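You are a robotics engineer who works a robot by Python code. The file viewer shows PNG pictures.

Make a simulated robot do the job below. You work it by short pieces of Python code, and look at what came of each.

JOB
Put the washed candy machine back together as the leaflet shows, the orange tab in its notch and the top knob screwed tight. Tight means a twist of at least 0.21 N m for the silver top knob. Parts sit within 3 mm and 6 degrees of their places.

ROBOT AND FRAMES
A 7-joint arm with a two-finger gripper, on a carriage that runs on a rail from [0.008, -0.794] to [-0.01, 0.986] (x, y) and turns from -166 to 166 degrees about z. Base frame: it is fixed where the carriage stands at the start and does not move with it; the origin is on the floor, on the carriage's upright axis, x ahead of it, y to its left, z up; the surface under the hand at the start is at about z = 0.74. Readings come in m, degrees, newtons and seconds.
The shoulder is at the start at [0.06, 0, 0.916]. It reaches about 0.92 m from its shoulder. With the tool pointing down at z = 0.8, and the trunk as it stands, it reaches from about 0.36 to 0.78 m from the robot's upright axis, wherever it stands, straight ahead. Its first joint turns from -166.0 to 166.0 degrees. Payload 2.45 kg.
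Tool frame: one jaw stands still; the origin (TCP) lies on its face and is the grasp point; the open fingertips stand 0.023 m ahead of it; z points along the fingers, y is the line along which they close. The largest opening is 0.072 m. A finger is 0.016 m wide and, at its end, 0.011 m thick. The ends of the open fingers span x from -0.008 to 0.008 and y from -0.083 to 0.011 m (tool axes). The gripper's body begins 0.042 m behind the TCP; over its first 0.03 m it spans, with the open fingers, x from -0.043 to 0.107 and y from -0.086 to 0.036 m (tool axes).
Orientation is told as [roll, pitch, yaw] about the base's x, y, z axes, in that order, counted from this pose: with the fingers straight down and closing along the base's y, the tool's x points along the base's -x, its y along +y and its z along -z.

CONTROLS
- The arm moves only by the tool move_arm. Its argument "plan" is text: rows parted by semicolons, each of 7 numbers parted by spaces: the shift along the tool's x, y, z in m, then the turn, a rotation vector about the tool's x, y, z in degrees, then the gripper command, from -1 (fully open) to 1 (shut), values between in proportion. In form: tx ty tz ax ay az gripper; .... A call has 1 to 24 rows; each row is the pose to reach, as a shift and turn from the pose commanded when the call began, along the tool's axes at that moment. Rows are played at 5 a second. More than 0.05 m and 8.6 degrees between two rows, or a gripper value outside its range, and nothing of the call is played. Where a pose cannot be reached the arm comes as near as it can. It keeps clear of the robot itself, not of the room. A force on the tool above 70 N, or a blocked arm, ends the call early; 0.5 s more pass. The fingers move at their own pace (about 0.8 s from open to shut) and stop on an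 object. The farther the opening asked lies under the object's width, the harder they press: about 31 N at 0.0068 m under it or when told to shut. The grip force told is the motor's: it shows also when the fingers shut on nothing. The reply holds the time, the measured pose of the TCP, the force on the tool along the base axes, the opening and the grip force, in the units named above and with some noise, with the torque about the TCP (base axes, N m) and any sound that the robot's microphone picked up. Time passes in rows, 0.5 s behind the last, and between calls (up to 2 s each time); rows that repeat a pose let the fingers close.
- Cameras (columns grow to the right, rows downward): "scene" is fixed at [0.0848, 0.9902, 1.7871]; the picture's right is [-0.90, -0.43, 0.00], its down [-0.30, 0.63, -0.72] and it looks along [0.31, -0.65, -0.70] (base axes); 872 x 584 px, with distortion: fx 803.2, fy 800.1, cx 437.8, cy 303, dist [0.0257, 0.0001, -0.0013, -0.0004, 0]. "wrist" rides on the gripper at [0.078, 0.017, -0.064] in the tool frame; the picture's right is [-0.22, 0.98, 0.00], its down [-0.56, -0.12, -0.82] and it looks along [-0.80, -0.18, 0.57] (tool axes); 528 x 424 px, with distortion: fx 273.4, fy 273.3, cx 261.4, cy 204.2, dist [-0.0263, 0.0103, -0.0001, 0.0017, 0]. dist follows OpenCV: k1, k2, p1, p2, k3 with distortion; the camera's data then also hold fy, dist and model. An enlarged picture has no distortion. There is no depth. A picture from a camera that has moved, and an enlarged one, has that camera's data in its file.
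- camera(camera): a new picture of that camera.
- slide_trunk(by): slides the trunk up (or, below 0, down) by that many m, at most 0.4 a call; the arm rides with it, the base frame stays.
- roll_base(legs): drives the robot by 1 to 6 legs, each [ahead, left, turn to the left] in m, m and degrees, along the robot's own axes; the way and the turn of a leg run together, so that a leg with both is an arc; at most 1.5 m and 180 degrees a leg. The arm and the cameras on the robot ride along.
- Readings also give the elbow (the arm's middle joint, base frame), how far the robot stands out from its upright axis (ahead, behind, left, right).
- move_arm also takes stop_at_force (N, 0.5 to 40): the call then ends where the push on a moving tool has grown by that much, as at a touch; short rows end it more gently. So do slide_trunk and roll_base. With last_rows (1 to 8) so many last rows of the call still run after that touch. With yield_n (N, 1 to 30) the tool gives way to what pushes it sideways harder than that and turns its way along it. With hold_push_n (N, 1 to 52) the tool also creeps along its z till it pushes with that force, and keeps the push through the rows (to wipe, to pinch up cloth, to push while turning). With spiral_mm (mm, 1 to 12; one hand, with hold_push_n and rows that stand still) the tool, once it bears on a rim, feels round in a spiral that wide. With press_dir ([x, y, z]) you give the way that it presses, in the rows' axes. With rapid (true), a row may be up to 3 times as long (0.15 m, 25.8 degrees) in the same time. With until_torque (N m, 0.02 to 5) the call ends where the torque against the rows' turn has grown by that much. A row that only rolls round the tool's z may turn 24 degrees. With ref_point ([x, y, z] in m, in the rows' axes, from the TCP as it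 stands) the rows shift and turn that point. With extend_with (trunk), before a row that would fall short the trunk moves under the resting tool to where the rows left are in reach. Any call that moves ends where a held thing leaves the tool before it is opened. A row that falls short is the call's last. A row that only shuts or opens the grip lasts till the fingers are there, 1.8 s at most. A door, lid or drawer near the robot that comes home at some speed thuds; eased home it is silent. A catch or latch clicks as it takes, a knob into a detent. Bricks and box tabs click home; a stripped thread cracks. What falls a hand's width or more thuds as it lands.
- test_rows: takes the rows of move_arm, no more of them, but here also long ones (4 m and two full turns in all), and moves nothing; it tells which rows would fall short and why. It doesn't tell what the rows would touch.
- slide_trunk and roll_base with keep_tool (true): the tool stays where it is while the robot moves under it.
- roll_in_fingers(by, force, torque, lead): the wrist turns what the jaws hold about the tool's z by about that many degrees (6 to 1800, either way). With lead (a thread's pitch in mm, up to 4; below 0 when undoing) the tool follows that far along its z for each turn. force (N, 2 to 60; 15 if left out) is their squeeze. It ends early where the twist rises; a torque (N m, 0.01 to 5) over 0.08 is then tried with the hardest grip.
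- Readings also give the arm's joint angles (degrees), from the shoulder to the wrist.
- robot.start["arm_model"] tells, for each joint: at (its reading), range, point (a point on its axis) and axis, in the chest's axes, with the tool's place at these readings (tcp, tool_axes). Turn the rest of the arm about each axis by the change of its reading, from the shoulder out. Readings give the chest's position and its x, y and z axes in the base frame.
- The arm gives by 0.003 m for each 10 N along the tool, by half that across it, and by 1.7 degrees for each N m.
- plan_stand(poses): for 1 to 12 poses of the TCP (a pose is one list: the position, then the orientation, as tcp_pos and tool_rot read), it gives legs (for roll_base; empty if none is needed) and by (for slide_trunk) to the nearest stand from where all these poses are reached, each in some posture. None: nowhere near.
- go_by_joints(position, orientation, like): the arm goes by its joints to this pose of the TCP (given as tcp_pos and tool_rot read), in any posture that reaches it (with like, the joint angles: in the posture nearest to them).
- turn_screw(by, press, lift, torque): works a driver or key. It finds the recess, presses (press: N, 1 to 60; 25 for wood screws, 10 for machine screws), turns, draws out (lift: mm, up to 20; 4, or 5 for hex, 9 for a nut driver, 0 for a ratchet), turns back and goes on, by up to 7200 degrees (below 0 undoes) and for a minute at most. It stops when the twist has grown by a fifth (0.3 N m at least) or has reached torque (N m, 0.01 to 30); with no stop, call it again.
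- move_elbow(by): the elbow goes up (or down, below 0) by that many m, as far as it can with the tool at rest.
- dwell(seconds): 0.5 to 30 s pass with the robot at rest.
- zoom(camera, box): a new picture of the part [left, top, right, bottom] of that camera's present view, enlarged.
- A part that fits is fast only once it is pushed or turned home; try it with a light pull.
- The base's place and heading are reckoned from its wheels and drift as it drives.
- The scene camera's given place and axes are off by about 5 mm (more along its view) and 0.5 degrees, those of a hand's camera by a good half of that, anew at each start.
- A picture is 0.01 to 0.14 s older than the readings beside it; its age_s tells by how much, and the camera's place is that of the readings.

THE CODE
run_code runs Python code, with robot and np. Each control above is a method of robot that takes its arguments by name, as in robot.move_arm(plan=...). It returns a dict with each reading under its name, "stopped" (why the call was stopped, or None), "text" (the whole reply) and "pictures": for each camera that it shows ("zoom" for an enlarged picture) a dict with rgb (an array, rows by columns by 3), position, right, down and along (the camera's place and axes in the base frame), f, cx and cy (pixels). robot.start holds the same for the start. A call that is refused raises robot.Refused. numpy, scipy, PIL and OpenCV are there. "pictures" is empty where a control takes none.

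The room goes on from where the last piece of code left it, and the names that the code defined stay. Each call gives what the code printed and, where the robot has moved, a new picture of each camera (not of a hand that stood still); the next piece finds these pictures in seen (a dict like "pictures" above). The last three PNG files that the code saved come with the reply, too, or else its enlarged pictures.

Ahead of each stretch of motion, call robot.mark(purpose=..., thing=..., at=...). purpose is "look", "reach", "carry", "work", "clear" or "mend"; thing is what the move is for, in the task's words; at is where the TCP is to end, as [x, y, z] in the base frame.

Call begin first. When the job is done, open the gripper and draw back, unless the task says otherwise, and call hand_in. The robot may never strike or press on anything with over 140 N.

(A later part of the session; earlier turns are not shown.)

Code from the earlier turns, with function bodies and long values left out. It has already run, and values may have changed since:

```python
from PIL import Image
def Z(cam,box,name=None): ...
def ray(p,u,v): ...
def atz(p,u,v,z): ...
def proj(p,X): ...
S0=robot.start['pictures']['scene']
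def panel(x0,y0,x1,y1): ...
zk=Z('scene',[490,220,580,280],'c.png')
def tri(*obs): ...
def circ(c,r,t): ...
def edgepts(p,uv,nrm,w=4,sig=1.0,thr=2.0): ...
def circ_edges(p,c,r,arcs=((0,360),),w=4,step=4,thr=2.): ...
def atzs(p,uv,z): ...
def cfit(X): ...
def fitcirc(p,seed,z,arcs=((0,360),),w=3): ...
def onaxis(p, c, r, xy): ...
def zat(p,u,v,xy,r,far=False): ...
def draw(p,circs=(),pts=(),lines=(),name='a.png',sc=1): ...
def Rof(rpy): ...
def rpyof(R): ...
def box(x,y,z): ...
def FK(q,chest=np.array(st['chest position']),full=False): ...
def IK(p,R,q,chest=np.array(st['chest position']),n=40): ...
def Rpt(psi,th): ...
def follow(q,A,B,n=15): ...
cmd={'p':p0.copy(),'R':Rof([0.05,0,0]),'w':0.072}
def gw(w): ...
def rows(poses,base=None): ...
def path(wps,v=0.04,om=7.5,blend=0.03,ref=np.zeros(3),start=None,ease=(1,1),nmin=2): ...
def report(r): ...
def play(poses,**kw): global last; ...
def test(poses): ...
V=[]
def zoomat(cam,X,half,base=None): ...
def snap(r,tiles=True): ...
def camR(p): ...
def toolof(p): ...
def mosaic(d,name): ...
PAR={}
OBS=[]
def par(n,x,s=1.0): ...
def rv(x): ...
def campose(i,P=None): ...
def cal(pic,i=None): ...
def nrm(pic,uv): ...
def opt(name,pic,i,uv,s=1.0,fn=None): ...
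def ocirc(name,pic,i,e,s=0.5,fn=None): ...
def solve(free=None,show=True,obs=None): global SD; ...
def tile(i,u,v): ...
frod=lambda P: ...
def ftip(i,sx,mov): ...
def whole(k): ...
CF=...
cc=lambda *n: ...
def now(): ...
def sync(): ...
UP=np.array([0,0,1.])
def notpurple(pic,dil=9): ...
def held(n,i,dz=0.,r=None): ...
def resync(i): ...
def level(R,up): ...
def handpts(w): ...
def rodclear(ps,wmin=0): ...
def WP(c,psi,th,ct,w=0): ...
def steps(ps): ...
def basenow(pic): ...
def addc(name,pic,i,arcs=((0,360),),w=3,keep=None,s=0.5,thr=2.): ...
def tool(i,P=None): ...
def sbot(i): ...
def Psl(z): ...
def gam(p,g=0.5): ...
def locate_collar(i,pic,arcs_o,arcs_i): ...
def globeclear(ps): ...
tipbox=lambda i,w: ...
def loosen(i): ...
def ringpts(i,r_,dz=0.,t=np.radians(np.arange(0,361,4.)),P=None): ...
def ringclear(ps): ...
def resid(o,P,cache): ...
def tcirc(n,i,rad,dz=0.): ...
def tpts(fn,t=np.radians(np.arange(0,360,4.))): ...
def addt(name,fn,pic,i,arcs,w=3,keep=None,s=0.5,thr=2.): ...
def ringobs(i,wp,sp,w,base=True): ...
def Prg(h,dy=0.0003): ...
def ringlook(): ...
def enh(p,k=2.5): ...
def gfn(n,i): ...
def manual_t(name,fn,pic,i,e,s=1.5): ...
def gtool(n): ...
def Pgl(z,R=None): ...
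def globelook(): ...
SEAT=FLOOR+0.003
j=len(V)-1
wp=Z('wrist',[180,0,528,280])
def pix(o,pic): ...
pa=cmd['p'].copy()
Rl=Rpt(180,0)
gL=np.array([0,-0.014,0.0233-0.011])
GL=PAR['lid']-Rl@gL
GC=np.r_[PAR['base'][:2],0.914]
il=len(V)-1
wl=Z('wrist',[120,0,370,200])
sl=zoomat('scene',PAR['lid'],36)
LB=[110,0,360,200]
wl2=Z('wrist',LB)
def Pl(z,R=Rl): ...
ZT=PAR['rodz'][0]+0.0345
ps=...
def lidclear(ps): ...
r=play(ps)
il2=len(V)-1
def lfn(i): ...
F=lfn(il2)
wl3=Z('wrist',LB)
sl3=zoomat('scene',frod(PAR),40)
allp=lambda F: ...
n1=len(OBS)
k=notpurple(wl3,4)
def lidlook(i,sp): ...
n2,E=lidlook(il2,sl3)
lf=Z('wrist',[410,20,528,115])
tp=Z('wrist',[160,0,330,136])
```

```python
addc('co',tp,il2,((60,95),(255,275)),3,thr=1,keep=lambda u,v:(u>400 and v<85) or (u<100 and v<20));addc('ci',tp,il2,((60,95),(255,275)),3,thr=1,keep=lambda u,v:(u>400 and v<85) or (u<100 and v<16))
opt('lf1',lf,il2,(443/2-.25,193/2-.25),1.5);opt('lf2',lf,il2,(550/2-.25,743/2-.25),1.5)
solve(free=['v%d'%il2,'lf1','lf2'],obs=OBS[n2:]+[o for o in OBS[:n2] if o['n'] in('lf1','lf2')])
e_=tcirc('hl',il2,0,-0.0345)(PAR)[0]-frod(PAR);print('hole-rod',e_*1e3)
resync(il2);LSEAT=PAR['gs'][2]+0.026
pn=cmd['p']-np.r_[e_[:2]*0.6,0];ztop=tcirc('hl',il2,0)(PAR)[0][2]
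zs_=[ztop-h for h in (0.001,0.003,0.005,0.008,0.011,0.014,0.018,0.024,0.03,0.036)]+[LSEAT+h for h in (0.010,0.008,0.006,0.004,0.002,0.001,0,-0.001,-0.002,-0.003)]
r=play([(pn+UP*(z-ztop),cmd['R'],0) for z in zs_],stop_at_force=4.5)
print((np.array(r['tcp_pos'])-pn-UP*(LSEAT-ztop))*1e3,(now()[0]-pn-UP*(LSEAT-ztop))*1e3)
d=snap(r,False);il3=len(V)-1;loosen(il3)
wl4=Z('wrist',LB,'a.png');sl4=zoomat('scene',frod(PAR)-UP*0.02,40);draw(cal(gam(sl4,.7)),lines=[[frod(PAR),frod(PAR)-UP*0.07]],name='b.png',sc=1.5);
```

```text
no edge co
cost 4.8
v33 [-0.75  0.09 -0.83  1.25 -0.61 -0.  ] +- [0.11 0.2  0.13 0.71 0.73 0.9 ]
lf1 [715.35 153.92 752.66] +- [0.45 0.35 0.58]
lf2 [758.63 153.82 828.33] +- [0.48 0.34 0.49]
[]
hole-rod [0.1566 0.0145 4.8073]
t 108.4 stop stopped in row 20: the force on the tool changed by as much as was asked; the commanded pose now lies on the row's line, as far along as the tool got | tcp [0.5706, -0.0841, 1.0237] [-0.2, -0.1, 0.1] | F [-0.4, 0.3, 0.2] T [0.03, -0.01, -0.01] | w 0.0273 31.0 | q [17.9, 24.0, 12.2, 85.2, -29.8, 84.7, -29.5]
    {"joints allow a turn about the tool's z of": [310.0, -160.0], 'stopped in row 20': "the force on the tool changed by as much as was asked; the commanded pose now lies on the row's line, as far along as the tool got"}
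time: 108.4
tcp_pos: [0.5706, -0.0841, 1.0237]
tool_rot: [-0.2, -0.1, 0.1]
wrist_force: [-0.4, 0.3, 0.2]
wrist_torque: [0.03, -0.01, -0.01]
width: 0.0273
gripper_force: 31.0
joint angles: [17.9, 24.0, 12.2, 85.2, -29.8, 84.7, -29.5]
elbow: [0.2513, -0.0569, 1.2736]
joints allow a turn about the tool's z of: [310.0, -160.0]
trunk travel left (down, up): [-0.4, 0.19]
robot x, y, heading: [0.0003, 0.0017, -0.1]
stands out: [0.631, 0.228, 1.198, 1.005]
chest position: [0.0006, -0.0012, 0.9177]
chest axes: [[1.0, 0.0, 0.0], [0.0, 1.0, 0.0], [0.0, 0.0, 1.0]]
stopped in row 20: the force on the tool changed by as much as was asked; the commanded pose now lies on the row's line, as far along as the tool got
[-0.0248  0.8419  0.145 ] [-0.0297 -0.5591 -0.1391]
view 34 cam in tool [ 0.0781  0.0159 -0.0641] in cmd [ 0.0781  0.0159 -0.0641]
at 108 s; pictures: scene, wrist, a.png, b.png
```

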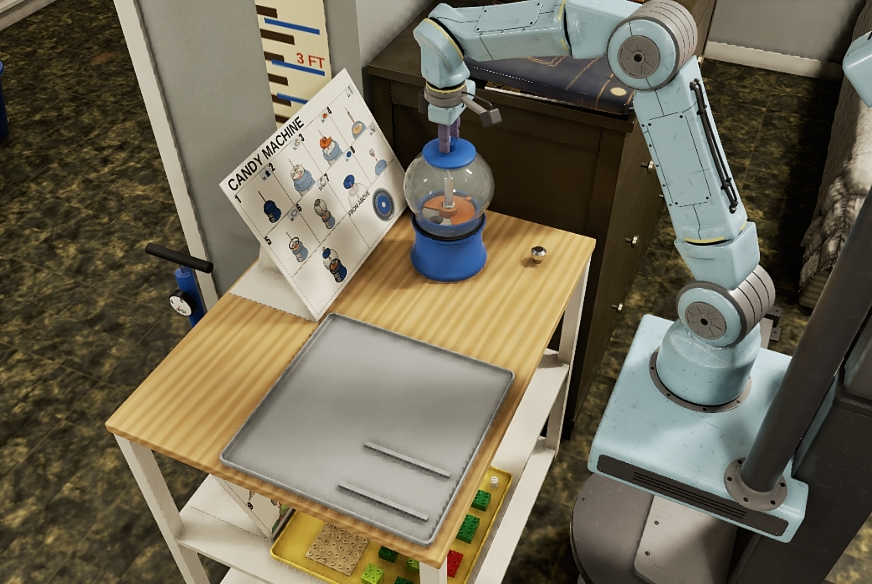

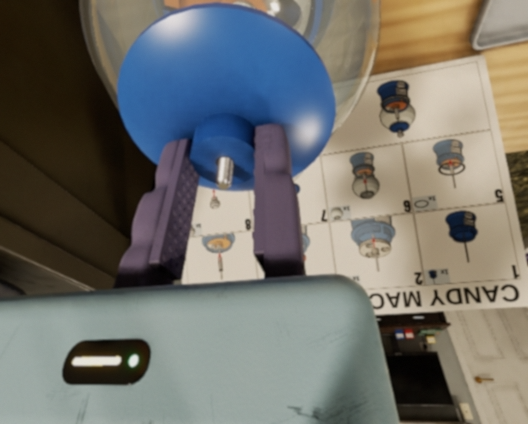

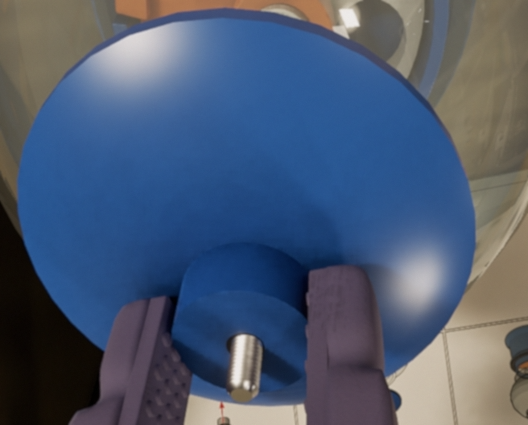

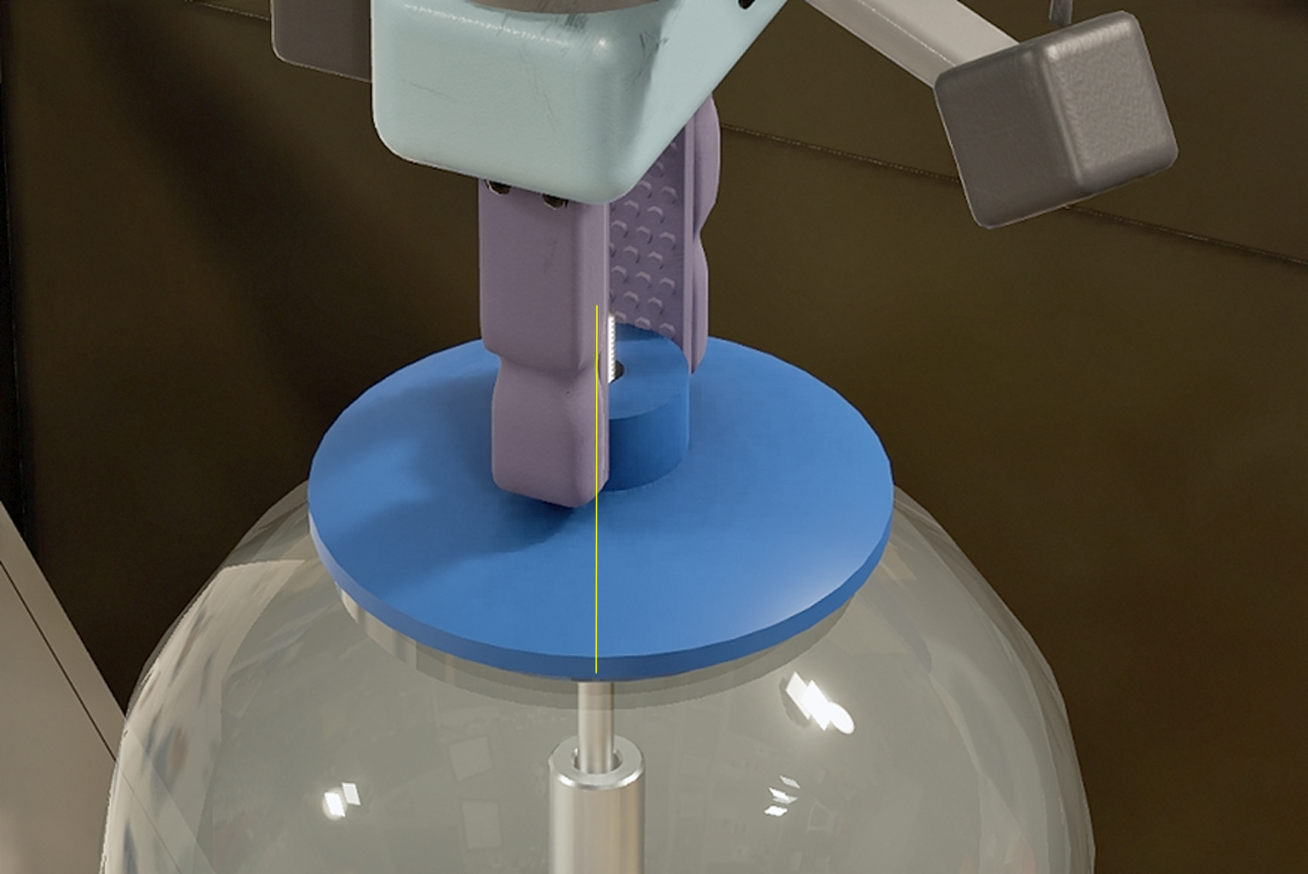

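```python
zk2=Z('scene',[490,220,580,280]);print('knob picture change',np.abs(zk2['rgb'].astype(int)-zk['rgb'])[240:440,380:560].mean())
solve(free=['knob'],obs=[o for o in OBS if o['n']=='knob'])
va=[]
for q in [(397,301),(547,302),(474,351),(437,345),(511,345)]:
    X=atz(cal(zk),*q,PAR['knob'][2]-0.0052)-PAR['knob'];va.append(np.degrees(np.arctan2(X[1],X[0])))
v0=np.degrees(np.angle(np.exp(1j*np.radians(np.array(va)*12)).mean()))/12;print(np.round(va,1),v0)
psiK=180+((v0+15+15)%30-15);print(psiK,'dresser',atz(cal(S0),633,120,0.996),atz(cal(S0),480,85,1.0))
Rk=Rpt(psiK,0);gK=np.array([0,-0.0145,0.0233-0.019]);GK=PAR['knob']-Rk@gK
cmd['p']=(cmd['p']+now()[0])/2
pc,Rc=cmd['p'].copy(),cmd['R'].copy();pa=pc+[0,0.003,0.001]
ps0=[(pc,Rc,0.036),(pa,Rc,0.038)]
ps=path([(pa+[-0.008,0.002,0.036],Rc,0.04),(np.array([0.47,-0.11,1.052]),Rk,0.042),(GK+[0.004,0.008,0.19],Rk,0.042),(GK+Rk[:,1]*0.006+UP*0.03,Rk,0.042)],start=(pa,Rc,0.038),v=0.038,blend=0.02)
print(steps(ps0+ps),rodclear(ps),globeclear(ps+[(GK,Rk,0.04)]));test(ps0+ps+[(GK,Rk,0.04)])
assert rodclear(ps).min()>9 and globeclear(ps)[3:].min()>25
robot.mark(purpose='clear',thing='blue lid',at=list(pa));r=play(ps0)
robot.mark(purpose='reach',thing='silver top knob',at=list(GK));r=play(ps);d=snap(r,False);ik=len(V)-1;loosen(ik)
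CF['kt']=lambda P:np.r_[P['knob'],0.0088]
wk=zoomat('wrist',PAR['knob'],60);sk=zoomat('scene',PAR['knob']+UP*0.01,33)
draw(cal(wk,ik),cc('kt'),name='a.png',sc=2);draw(cal(sk),cc('kt'),lines=tipbox(ik,r['width']+0.001),name='b.png');st_=zoomat('scene',frod(PAR),33);draw(cal(gam(st_,.7)),[(frod(PAR),0.002)],name='c.png');
```

```text
knob picture change 1.0505185185185186
cost 2.8
knob [ 407.39 -161.37  771.9 ] +- [0.16 0.24 0.28]
[('knob', 1, 1.4), ('knob', 8, 1.0), ('knob', 16, 1.3)]
[  23.2 -155.8  112.3   83.7  142.4] -6.843352717568819
188.15664728243118 dresser [ 0.302  -0.3169  0.996 ] [ 0.6012 -0.3135  1.    ]
(15, np.float64(0.03598979118855504), np.float64(2.966819543021894)) [ 15.  18.  36.  69.  86.  90. 105. 119. 118. 119. 120. 121. 121.] [18. 37. 42. 53. 61. 60. 67. 63. 48. 41. 42. 42. 41. 40.]
every row is in reach
t 109.4 stop None | tcp [0.569, -0.0817, 1.0251] [-0.2, -0.1, 0.1] | F [0.2, -0.4, 0.1] T [0.01, 0.05, 0.01] | w 0.036 0.0 | q [17.6, 23.9, 12.3, 85.2, -29.9, 84.8, -29.3]
    {"joints allow a turn about the tool's z of": [310.0, -160.0]}
    meas-cmd mm [-1.6   0.1   0.54] deg [0. 0. 0.]
t 112.4 stop None | tcp [0.4007, -0.1403, 0.8074] [0.2, 0.0, 7.8] | F [0.3, 0.1, 0.0] T [0.01, 0.01, -0.02] | w 0.0402 0.0 | q [27.2, 24.8, 5.9, 131.5, -12.9, 28.0, -31.5]
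    {"joints allow a turn about the tool's z of": [350.0, -180.0]}
    meas-cmd mm [-3.78  0.78  1.2 ] deg [ 0.2   0.03 -0.36]
view 35 cam in tool [ 0.0759  0.0175 -0.0638] in cmd [ 0.0794  0.019  -0.0651]
at 112 s; pictures: scene, wrist, a.png, b.png, c.png
```

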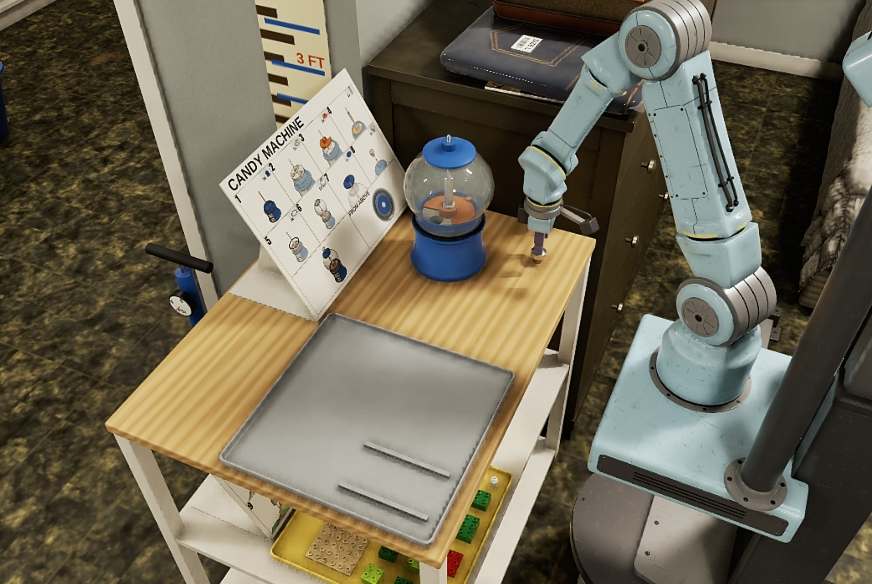

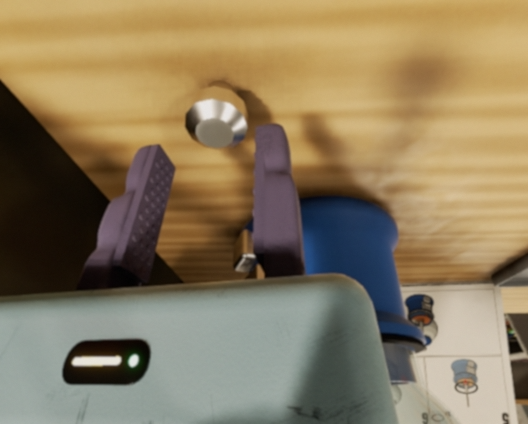

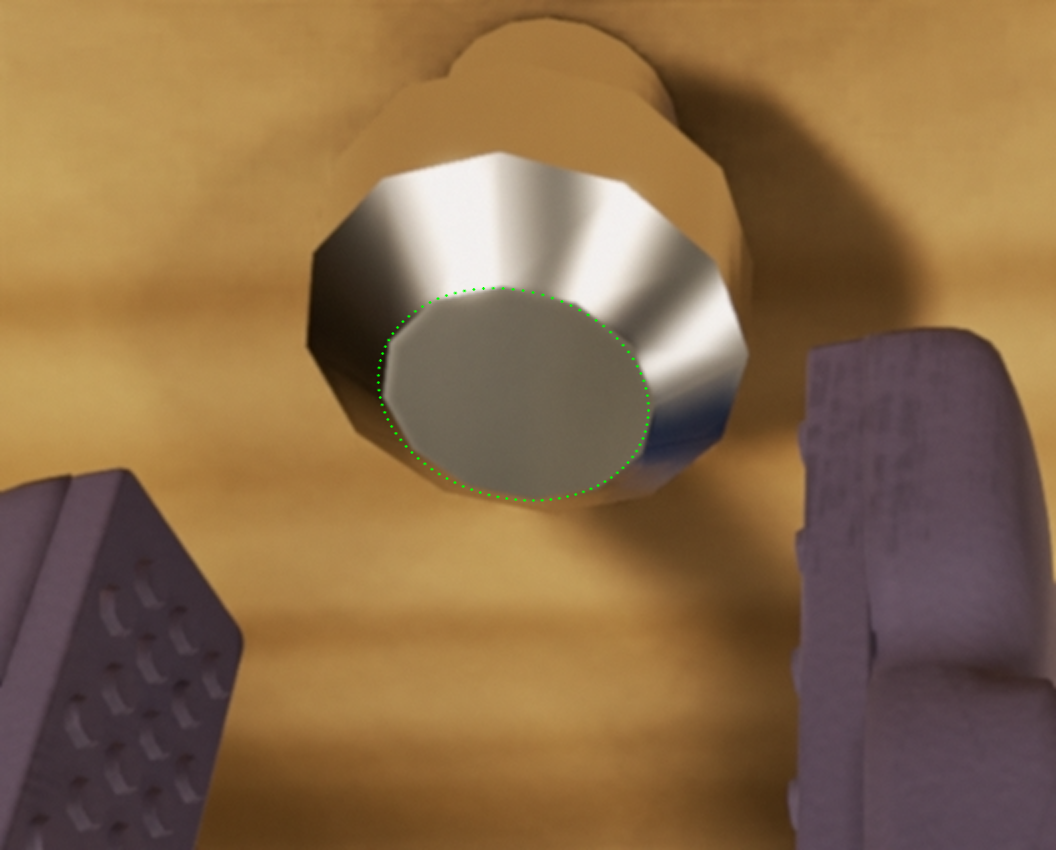

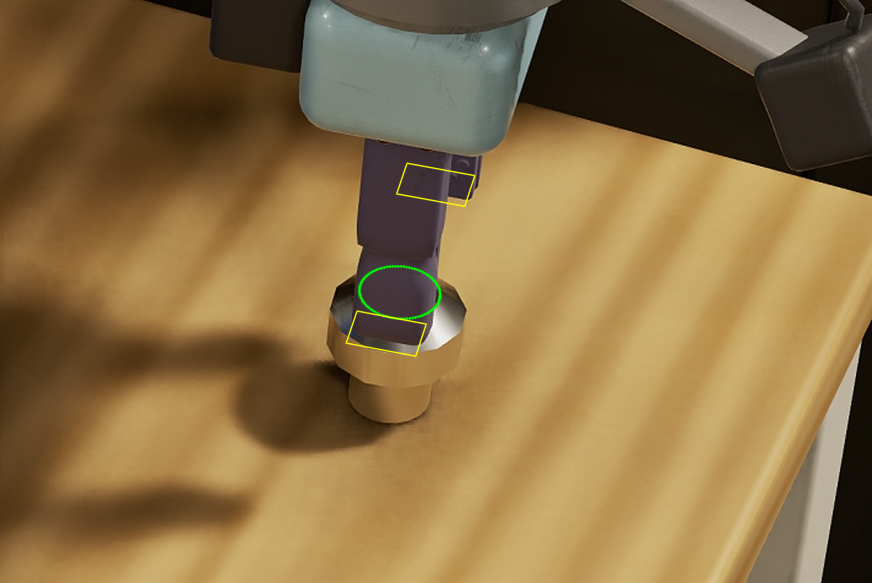

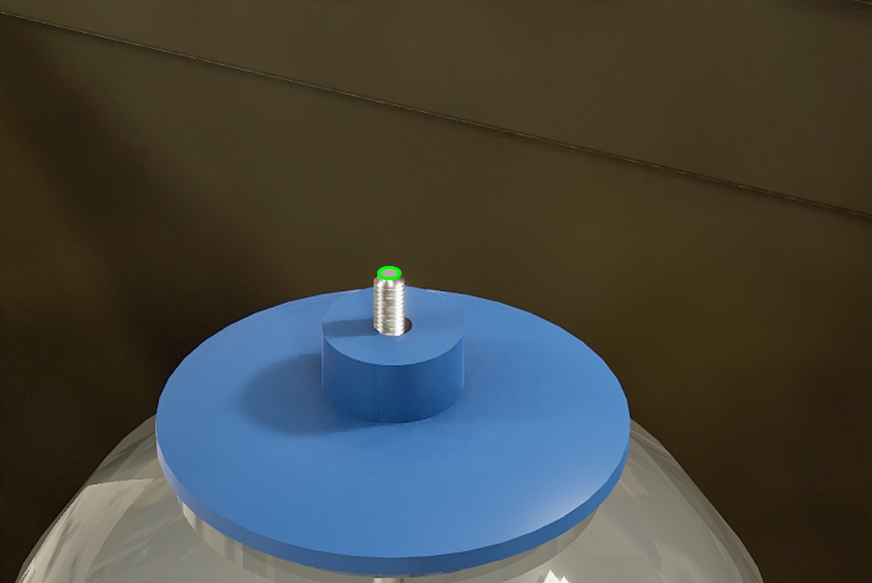

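```python
n1=len(OBS)
par('kd',[0.015,0.005,np.radians(v0),0.0085,0.0313],[.0005,.001,.02,.001,.001])
def kv(k): return lambda P:P['knob']+np.r_[P['kd'][0]*np.cos(P['kd'][2]+k*np.pi/6),P['kd'][0]*np.sin(P['kd'][2]+k*np.pi/6),-P['kd'][1]]
def addverts(pic,i,pts,vf,s=1.):
    uv=proj(cal(pic,i),[vf(k)(PAR) for k in range(12)])
    for q in pts: opt('kv',pic,i,q,s,vf(int(np.linalg.norm(uv-q,axis=1).argmin())))
addverts(wk,ik,np.array([(499,152),(625,182),(715,258),(749,353),(384,178),(313,255),(307,346)])/2-.25,kv)
addverts(zk,None,np.array([(397,301),(547,302),(474,351),(437,345),(511,345)],float),kv)
opt('knob',wk,ik,(517/2-.25,394/2-.25),2);opt('tipS',sk,None,(471,200),1.5,ftip(ik,1,1))
CF['kb']=lambda P:np.r_[P['knob']-UP*P['kd'][4],P['kd'][3]]
ocirc('kb',wk,ik,np.array([(548,17),(480,40),(630,45)])/2-.25,1);ocirc('kb',zk,None,np.array([(462,427),(417,400),(507,400),(490,420)],float),1)
solve(free=['v%d'%ik,'kd','knob'],obs=OBS[n1:]+[o for o in OBS[:n1] if o['n']=='knob'])
print((tool(ik)[0]-cmd['p'])*1e3);cmd['p']=0.4*cmd['p']+0.6*tool(ik)[0]
GK=PAR['knob']-Rk@gK
r=play(path([(GK+Rk[:,1]*0.0025,Rk,0.037)],v=0.018));d=snap(r,False);ik2=len(V)-1;loosen(ik2)
KB=[150,80,300,200];wk2=Z('wrist',KB)
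draw(cal(wk2,ik2),cc('kt','kb'),pts=proj(cal(wk2,ik2),[kv(k)(PAR) for k in range(12)]),name='a.png',sc=2);print((tool(ik2)[0]-GK)*1e3)
```

```text
cost 18.9
v35 [-0.82 -0.17  1.03  0.02 -0.08 -0.44] +- [0.27 0.24 0.41 0.99 0.99 0.99]
kd [  15.01    5.05 -101.75    9.09   30.43] +- [0.06 0.21 4.01 0.15 0.32]
knob [ 407.39 -161.4   771.83] +- [0.09 0.22 0.24]
[('kv', 35, 1.3), ('kv', None, 1.1), ('kv', None, 1.8), ('kv', None, 1.9), ('knob', 35, 2.0), ('tipS', None, 1.6), ('knob', 1, 1.4), ('knob', 16, 1.4)]
[-2.6602  0.9249  1.4427]
t 113.6 stop None | tcp [0.4053, -0.1439, 0.7759] [0.2, 0.2, 7.9] | F [-0.4, -0.4, 0.0] T [0.0, 0.05, 0.0] | w 0.0369 0.1 | q [26.6, 29.7, 4.7, 131.5, -12.5, 22.2, -29.5]
    {"joints allow a turn about the tool's z of": [350.0, -190.0]}
    meas-cmd mm [ 0.32  0.67 -0.23] deg [ 0.17  0.23 -0.26]
view 36 cam in tool [ 0.0782  0.018  -0.0629] in cmd [ 0.0775  0.0188 -0.063 ]
[-0.1956  3.7557 -1.6057]
at 114 s; pictures: scene, wrist, a.png
```

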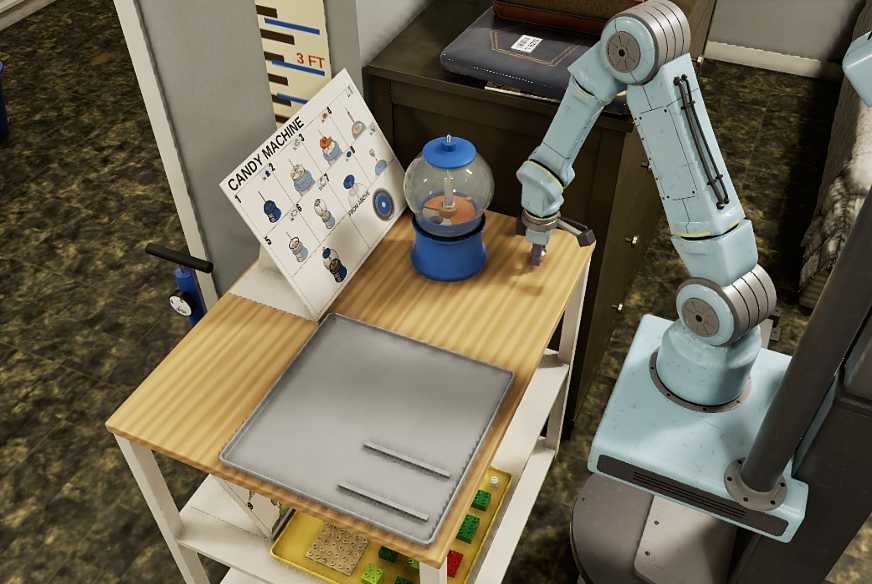

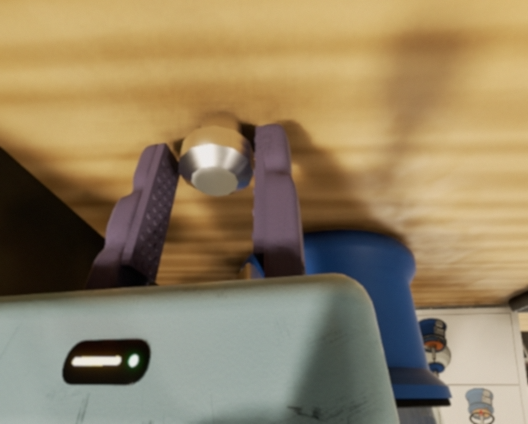

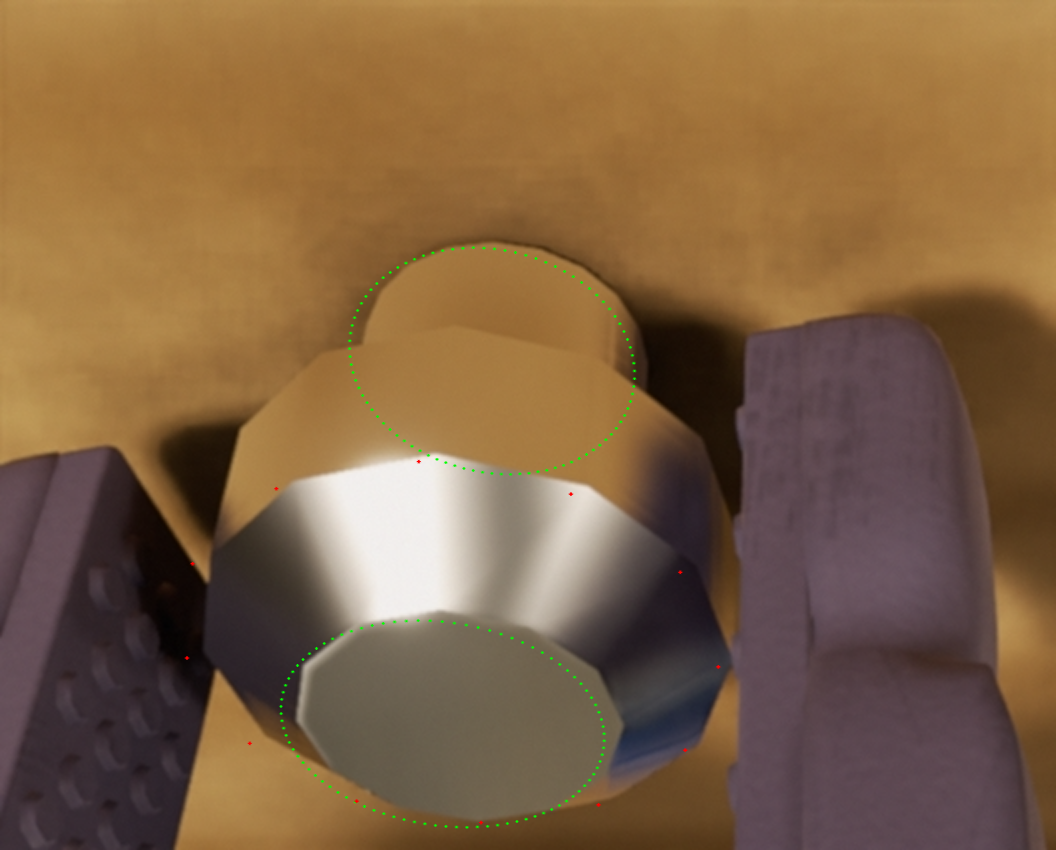

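```python
n1=len(OBS)
addverts(wk2,ik2,np.array([(436,453),(588,485),(733,661),(293,481),(205,650)])/2-.25,kv);opt('knob',wk2,ik2,(461/2-.25,716/2-.25),4)
solve(free=['v%d'%ik2],obs=OBS[n1:]);resync(ik2);print((cmd['p']-GK)*1e3)
Rk=Rpt(195+np.degrees(PAR['kd'][2]),0);GK=PAR['knob']-Rk@gK
gp=GK+Rk[:,1]*0.0002
r=play([(gp,Rk,0.033),(gp,Rk,0.0)]);wk3=Z('wrist',KB)
assert 0.026<r['width']<0.031
par('hk',[0,-0.0143,0.0043,0,0],[.002,.001,.002,.01,.01])
Rk2=Rpt(262,0);KH=0.0305
def Pk(zbot,R=None):
    R=Rk2 if R is None else R;h=PAR['hk'];return np.r_[PAR['base'][:2],zbot]-R@(h[:3]+rv([h[3],h[4],0])@[0,0,KH])
RZ=PAR['rodz'][0]
robot.mark(purpose='carry',thing='silver top knob',at=list(Pk(RZ-0.003)))
ps=path([(gp+UP*0.05,Rpt(195,0),0),(gp+[0.012,0.015,0.23],Rpt(232,0),0),(Pk(RZ+0.02)+[-0.07,-0.015,0],Rpt(255,0),0),(Pk(RZ+0.013),Rk2,0),(Pk(RZ+0.005),Rk2,0)],v=0.036,blend=0.022);print(steps(ps),globeclear(ps),rodclear(ps,0.028));test(ps)
assert globeclear(ps).min()>20
r=play(ps);d=snap(r,False);ik3=len(V)-1;loosen(ik3)
par('ka',[np.radians(15.)],0.05)
def hkv(i): 
    def vf(k):
        def f(P):
            C,Rc,_=tcirc('hk',i,0,-0.00505)(P);a=P['ka'][0]+k*np.pi/6;return C+Rc@[0.015*np.cos(a),0.015*np.sin(a),0]
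        return f
    return vf
def kview(i):
    wp=Z('wrist',KB);sp=zoomat('scene',frod(PAR),33)
    for pic,ii,nm,sc in((wp,i,'a.png',2),(gam(sp,.7),None,'b.png',1.5)):
        c_=cal(pic,ii);draw(c_,[(frod(PAR),0.002)],pts=proj(c_,np.vstack([[hkv(i)(k)(PAR) for k in range(12)],tpts(tcirc('hk',i,0.009,-KH))[::2]])),name=nm,sc=sc)
    return wp,sp
wk4,sk4=kview(ik3);Image.fromarray(wk3['rgb']).save('c.png')
```

```text
cost 1.9
v36 [-0.02 -0.87  0.51 -0.08  0.05 -0.06] +- [0.3  0.11 0.31 0.99 1.   0.98]
[('knob', 36, 2.4)]
[-0.2142  2.8902 -1.0991]
t 114.3 stop None | tcp [0.4052, -0.1467, 0.7761] [0.1, 0.1, 9.4] | F [0.4, 0.0, 0.3] T [-0.02, 0.02, -0.02] | w 0.0283 31.3 | q [27.3, 29.6, 5.1, 131.4, -13.1, 22.5, -30.9]
    {"joints allow a turn about the tool's z of": [350.0, -190.0]}
    meas-cmd mm [ 0.15  0.19 -0.03] deg [0.08 0.11 0.23]
(14, np.float64(0.034480574478884245), np.float64(7.183453016784955)) [41. 43. 43. 37. 38. 49. 68. 70. 66. 67. 67. 56. 47. 41.] [122. 123. 121. 116. 110. 103.  98.  90.  78.  64.  45.  25.  20.  19.]
every row is in reach
t 117.5 stop None | tcp [0.5559, -0.0971, 1.0633] [0.0, -0.1, 81.9] | F [0.2, -1.0, -0.6] T [0.01, 0.0, -0.01] | w 0.0283 30.6 | q [29.3, 22.6, 26.6, 82.4, -37.6, 92.4, -111.7]
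    {"joints allow a turn about the tool's z of": [360.0, -70.0]}
    meas-cmd mm [-0.47 -0.04  1.04] deg [ 0.1  -0.01 -0.1 ]
view 37 cam in tool [ 0.0771  0.0172 -0.064 ] in cmd [ 0.0773  0.0178 -0.0649]
at 118 s; pictures: scene, wrist, a.png, b.png, c.png
```

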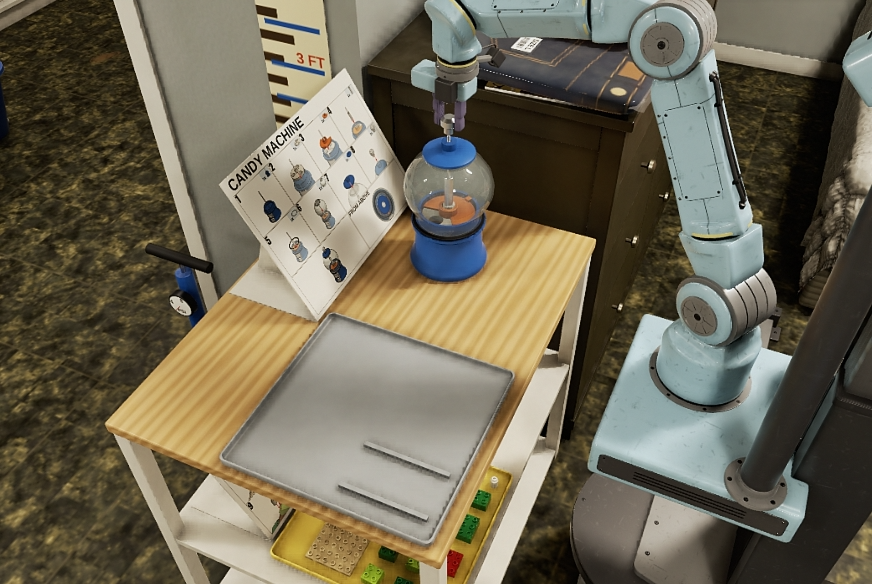

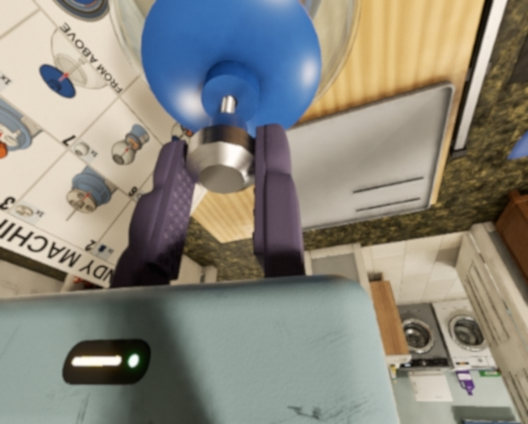

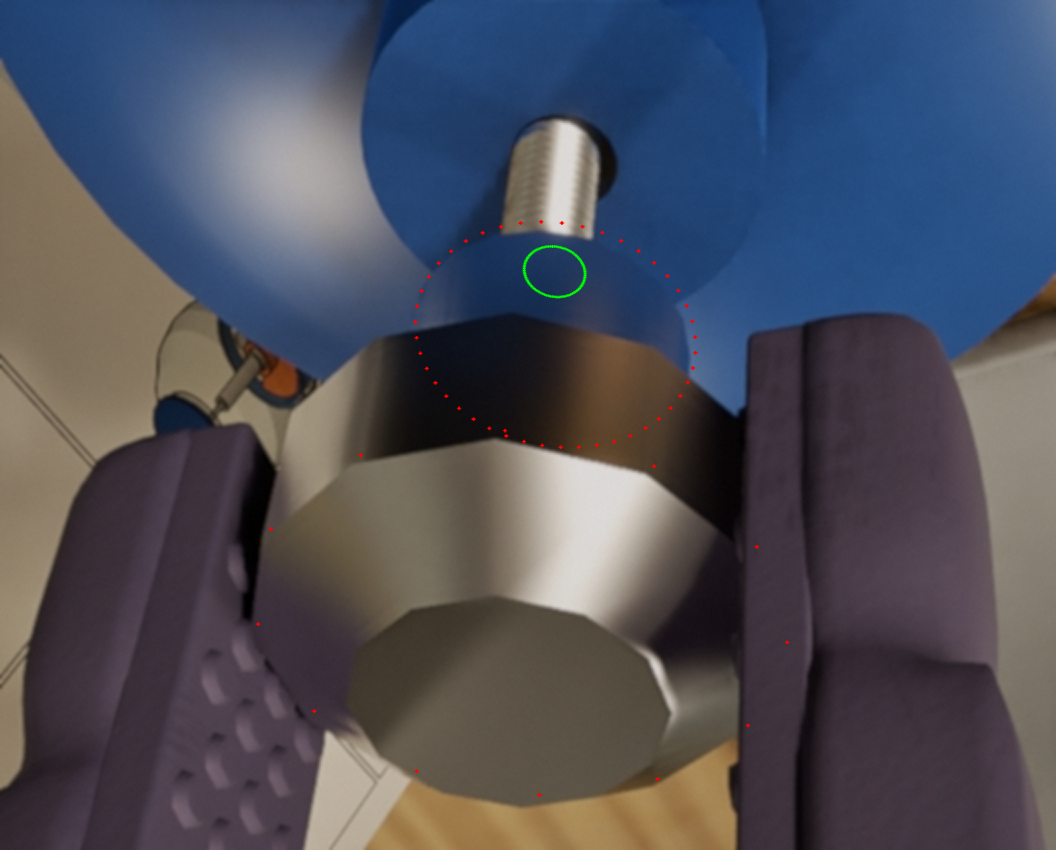

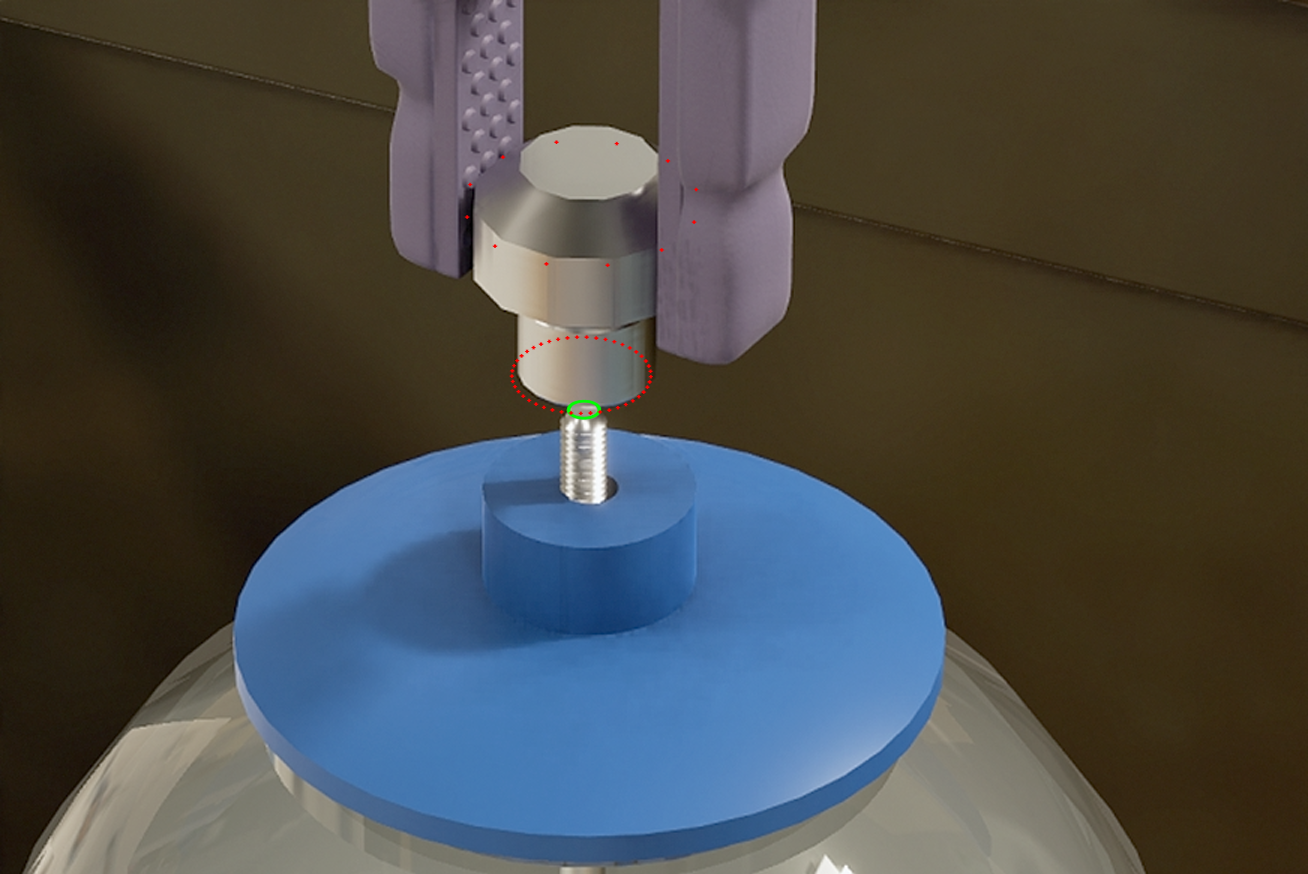

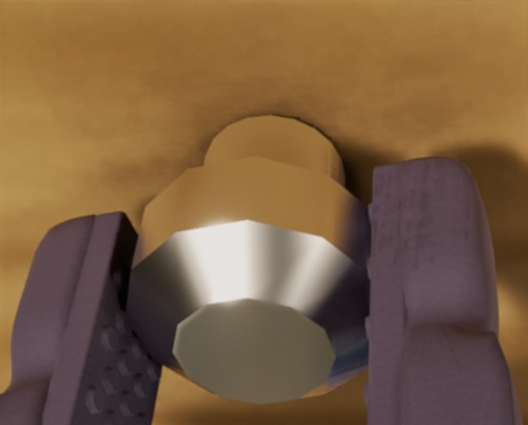

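```python
n1=len(OBS)
addverts(wk4,ik3,np.array([(496,439),(646,474),(353,463)])/2-.25,hkv(ik3));opt('kt',wk4,ik3,(509/2-.25,701/2-.25),4,lambda P:tcirc('hk',ik3,0)(P)[0])
addverts(sk4,None,np.array([(501,239),(553,257),(613,258),(474,210)])/1.5-.17,hkv(ik3));opt('kt',sk4,None,(589/1.5-.17,162.5/1.5-.17),1,lambda P:tcirc('hk',ik3,0)(P)[0])
par('ls',np.r_[PAR['base'][:2]+[-0.0006,-0.0002],LSEAT]);CF['lso']=lambda P:np.r_[P['ls'],0.014];CF['lsr']=lambda P:np.r_[P['ls']-UP*0.022,0.047]
wk5=Z('wrist',[120,0,340,177])
def oline(pic,i,pts,s=1.): OBS.append(dict(k='l',n='rodline',i=i,d=nrm(pic,np.array(pts,float)),s=s/pic['f'],fn=frod,f=pic['f']))
oline(wk4,ik3,np.array([(556.5,160),(548.5,228)])/2-.25)
n2=len(OBS)
for w in (6,3):
    del OBS[n2:]
    Es=addc('lso',sk4,None,((20,200),),w,thr=1)+addc('lsr',sk4,None,((205,260),(320,375)),w)
    Ew=addc('lso',wk5,ik3,((130,400),),w,thr=.6)+addc('lsr',wk5,ik3,((0,50),(125,170)),w)
    solve(free=['v%d'%ik3,'hk','ka','ls'],obs=OBS[n1:],show=(w==3))
print('knob-rod',(tcirc('hk',ik3,0,-KH)(PAR)[0]-frod(PAR))*1e3,'lid-rod',(PAR['ls']-frod(PAR))*1e3)
draw(cal(wk5,ik3),cc('lso','lsr'),Ew,lines=[[frod(PAR),frod(PAR)-UP*0.012]],name='a.png',sc=2);
th=Z('scene',[435,126,462,148],'b.png')
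```

```text
cost 32.3
cost 8.6
v37 [-1.12 -0.46  0.7   0.14 -0.41 -0.04] +- [0.1  0.15 0.2  0.97 0.85 1.  ]
hk [ -0.19 -14.67   4.01  -0.33   3.05] +- [0.16 0.09 0.16 6.96 8.56]
ka [266.16] +- [6.51]
ls [ 569.8   -99.31 1010.62] +- [0.06 0.12 0.09]
[('kt', 37, 2.3)]
knob-rod [-0.8121  0.6195  6.8377] lid-rod [ -0.7231  -0.2589 -11.8385]
at 118 s; pictures: a.png, b.png
```

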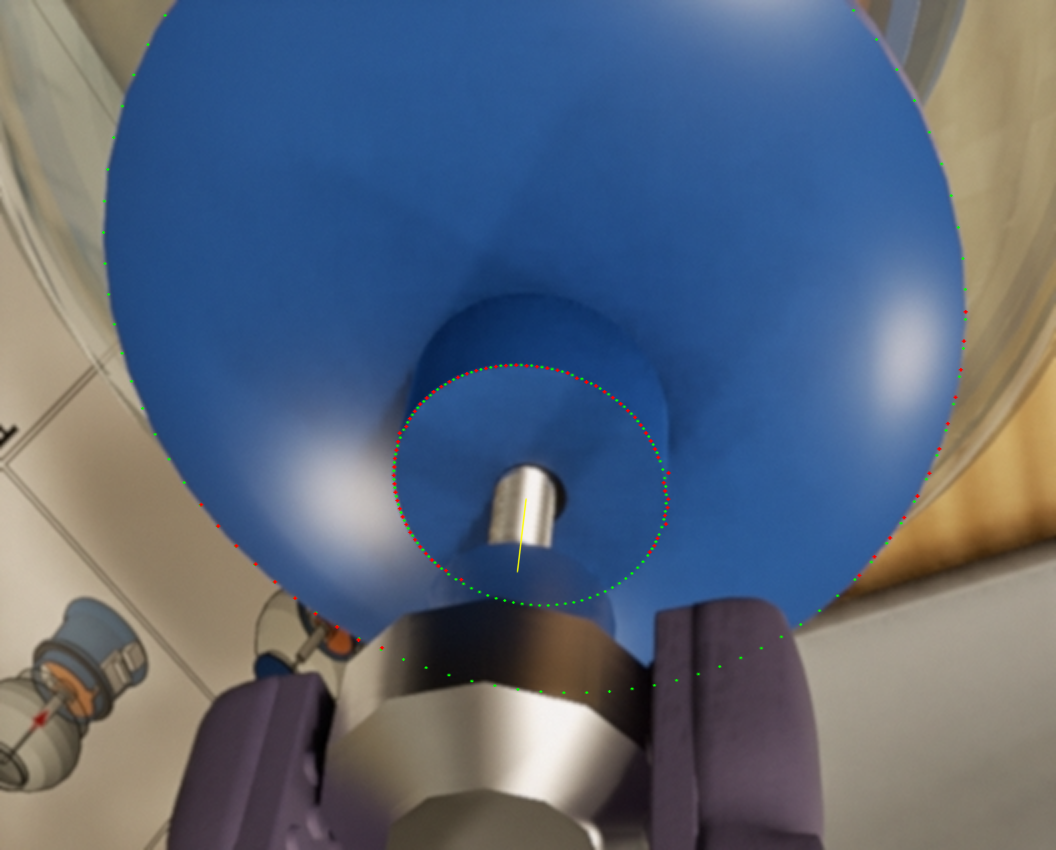

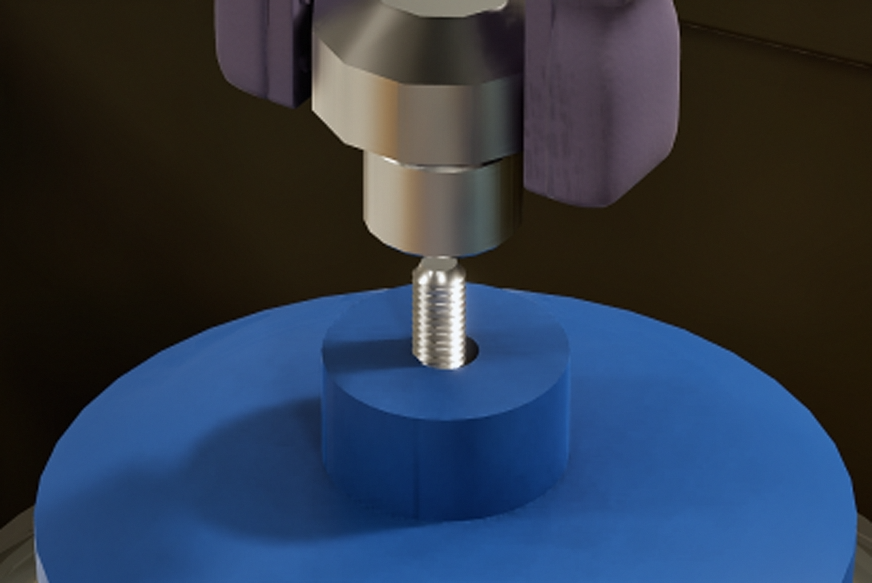

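```python
resync(ik3)
pn=cmd['p']+[0.0006,-0.0005,0];zb_=tcirc('hk',ik3,0,-KH)(PAR)[0][2]
r=play([(pn+UP*(RZ+h-zb_),cmd['R'],0) for h in (0.005,0.003,0.0015,0,-0.001,-0.002,-0.003,-0.004,-0.005,-0.006,-0.007,-0.008,-0.009,-0.010,-0.011,-0.012)],stop_at_force=4)
def kloc():
    snap(last,False);i=len(V)-1;loosen(i);n2=len(OBS);wp=Z('wrist',[100,0,360,209]);k=notpurple(wp,5)
    a0=np.degrees(np.arctan2(tool(i)[1][1,0],tool(i)[1][0,0]))
    for w in (8,3):
        del OBS[n2:];E=addc('lsr',wp,i,((a0+75,a0+150),(a0+230,a0+300)),w,k)+addc('lso',wp,i,((a0-90,a0+110),),w,k,thr=.6)
        solve(free=['v%d'%i],obs=OBS[n2:],show=False)
    draw(cal(wp,i),cc('lso','lsr'),E,name='c.png');return i
ik4=kloc();print('knob-rod',(tcirc('hk',ik4,0,-KH)(PAR)[0]-frod(PAR))*1e3);wk6,sk6=kview(ik4)
```

```text
t 120.4 stop stopped in row 12: the force on the tool changed by as much as was asked; the commanded pose now lies on the row's line, as far along as the tool got | tcp [0.5564, -0.0972, 1.0502] [0.1, -0.1, 81.7] | F [-1.5, 0.0, -1.0] T [-0.02, 0.03, 0.0] | w 0.0283 31.0 | q [29.3, 23.1, 26.4, 84.1, -36.8, 89.8, -110.3]
    {"joints allow a turn about the tool's z of": [360.0, -70.0], 'stopped in row 12': "the force on the tool changed by as much as was asked; the commanded pose now lies on the row's line, as far along as the tool got"}
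time: 120.4
tcp_pos: [0.5564, -0.0972, 1.0502]
tool_rot: [0.1, -0.1, 81.7]
wrist_force: [-1.5, 0.0, -1.0]
wrist_torque: [-0.02, 0.03, 0.0]
width: 0.0283
gripper_force: 31.0
joint angles: [29.3, 23.1, 26.4, 84.1, -36.8, 89.8, -110.3]
elbow: [0.2335, -0.0781, 1.2752]
joints allow a turn about the tool's z of: [360.0, -70.0]
trunk travel left (down, up): [-0.4, 0.19]
robot x, y, heading: [0.0003, 0.0017, -0.1]
stands out: [0.637, 0.228, 1.198, 1.005]
chest position: [0.0005, -0.0012, 0.9182]
chest axes: [[1.0, 0.0, 0.0001], [0.0, 1.0, 0.0], [-0.0001, 0.0, 1.0]]
stopped in row 12: the force on the tool changed by as much as was asked; the commanded pose now lies on the row's line, as far along as the tool got
view 38 cam in tool [ 0.0774  0.017  -0.0644] in cmd [ 0.0774  0.017  -0.0644]
cost 28.5
cost 6.1
knob-rod [-0.1317 -0.3676 -7.    ]
at 120 s; pictures: scene, wrist, c.png, a.png, b.png
```

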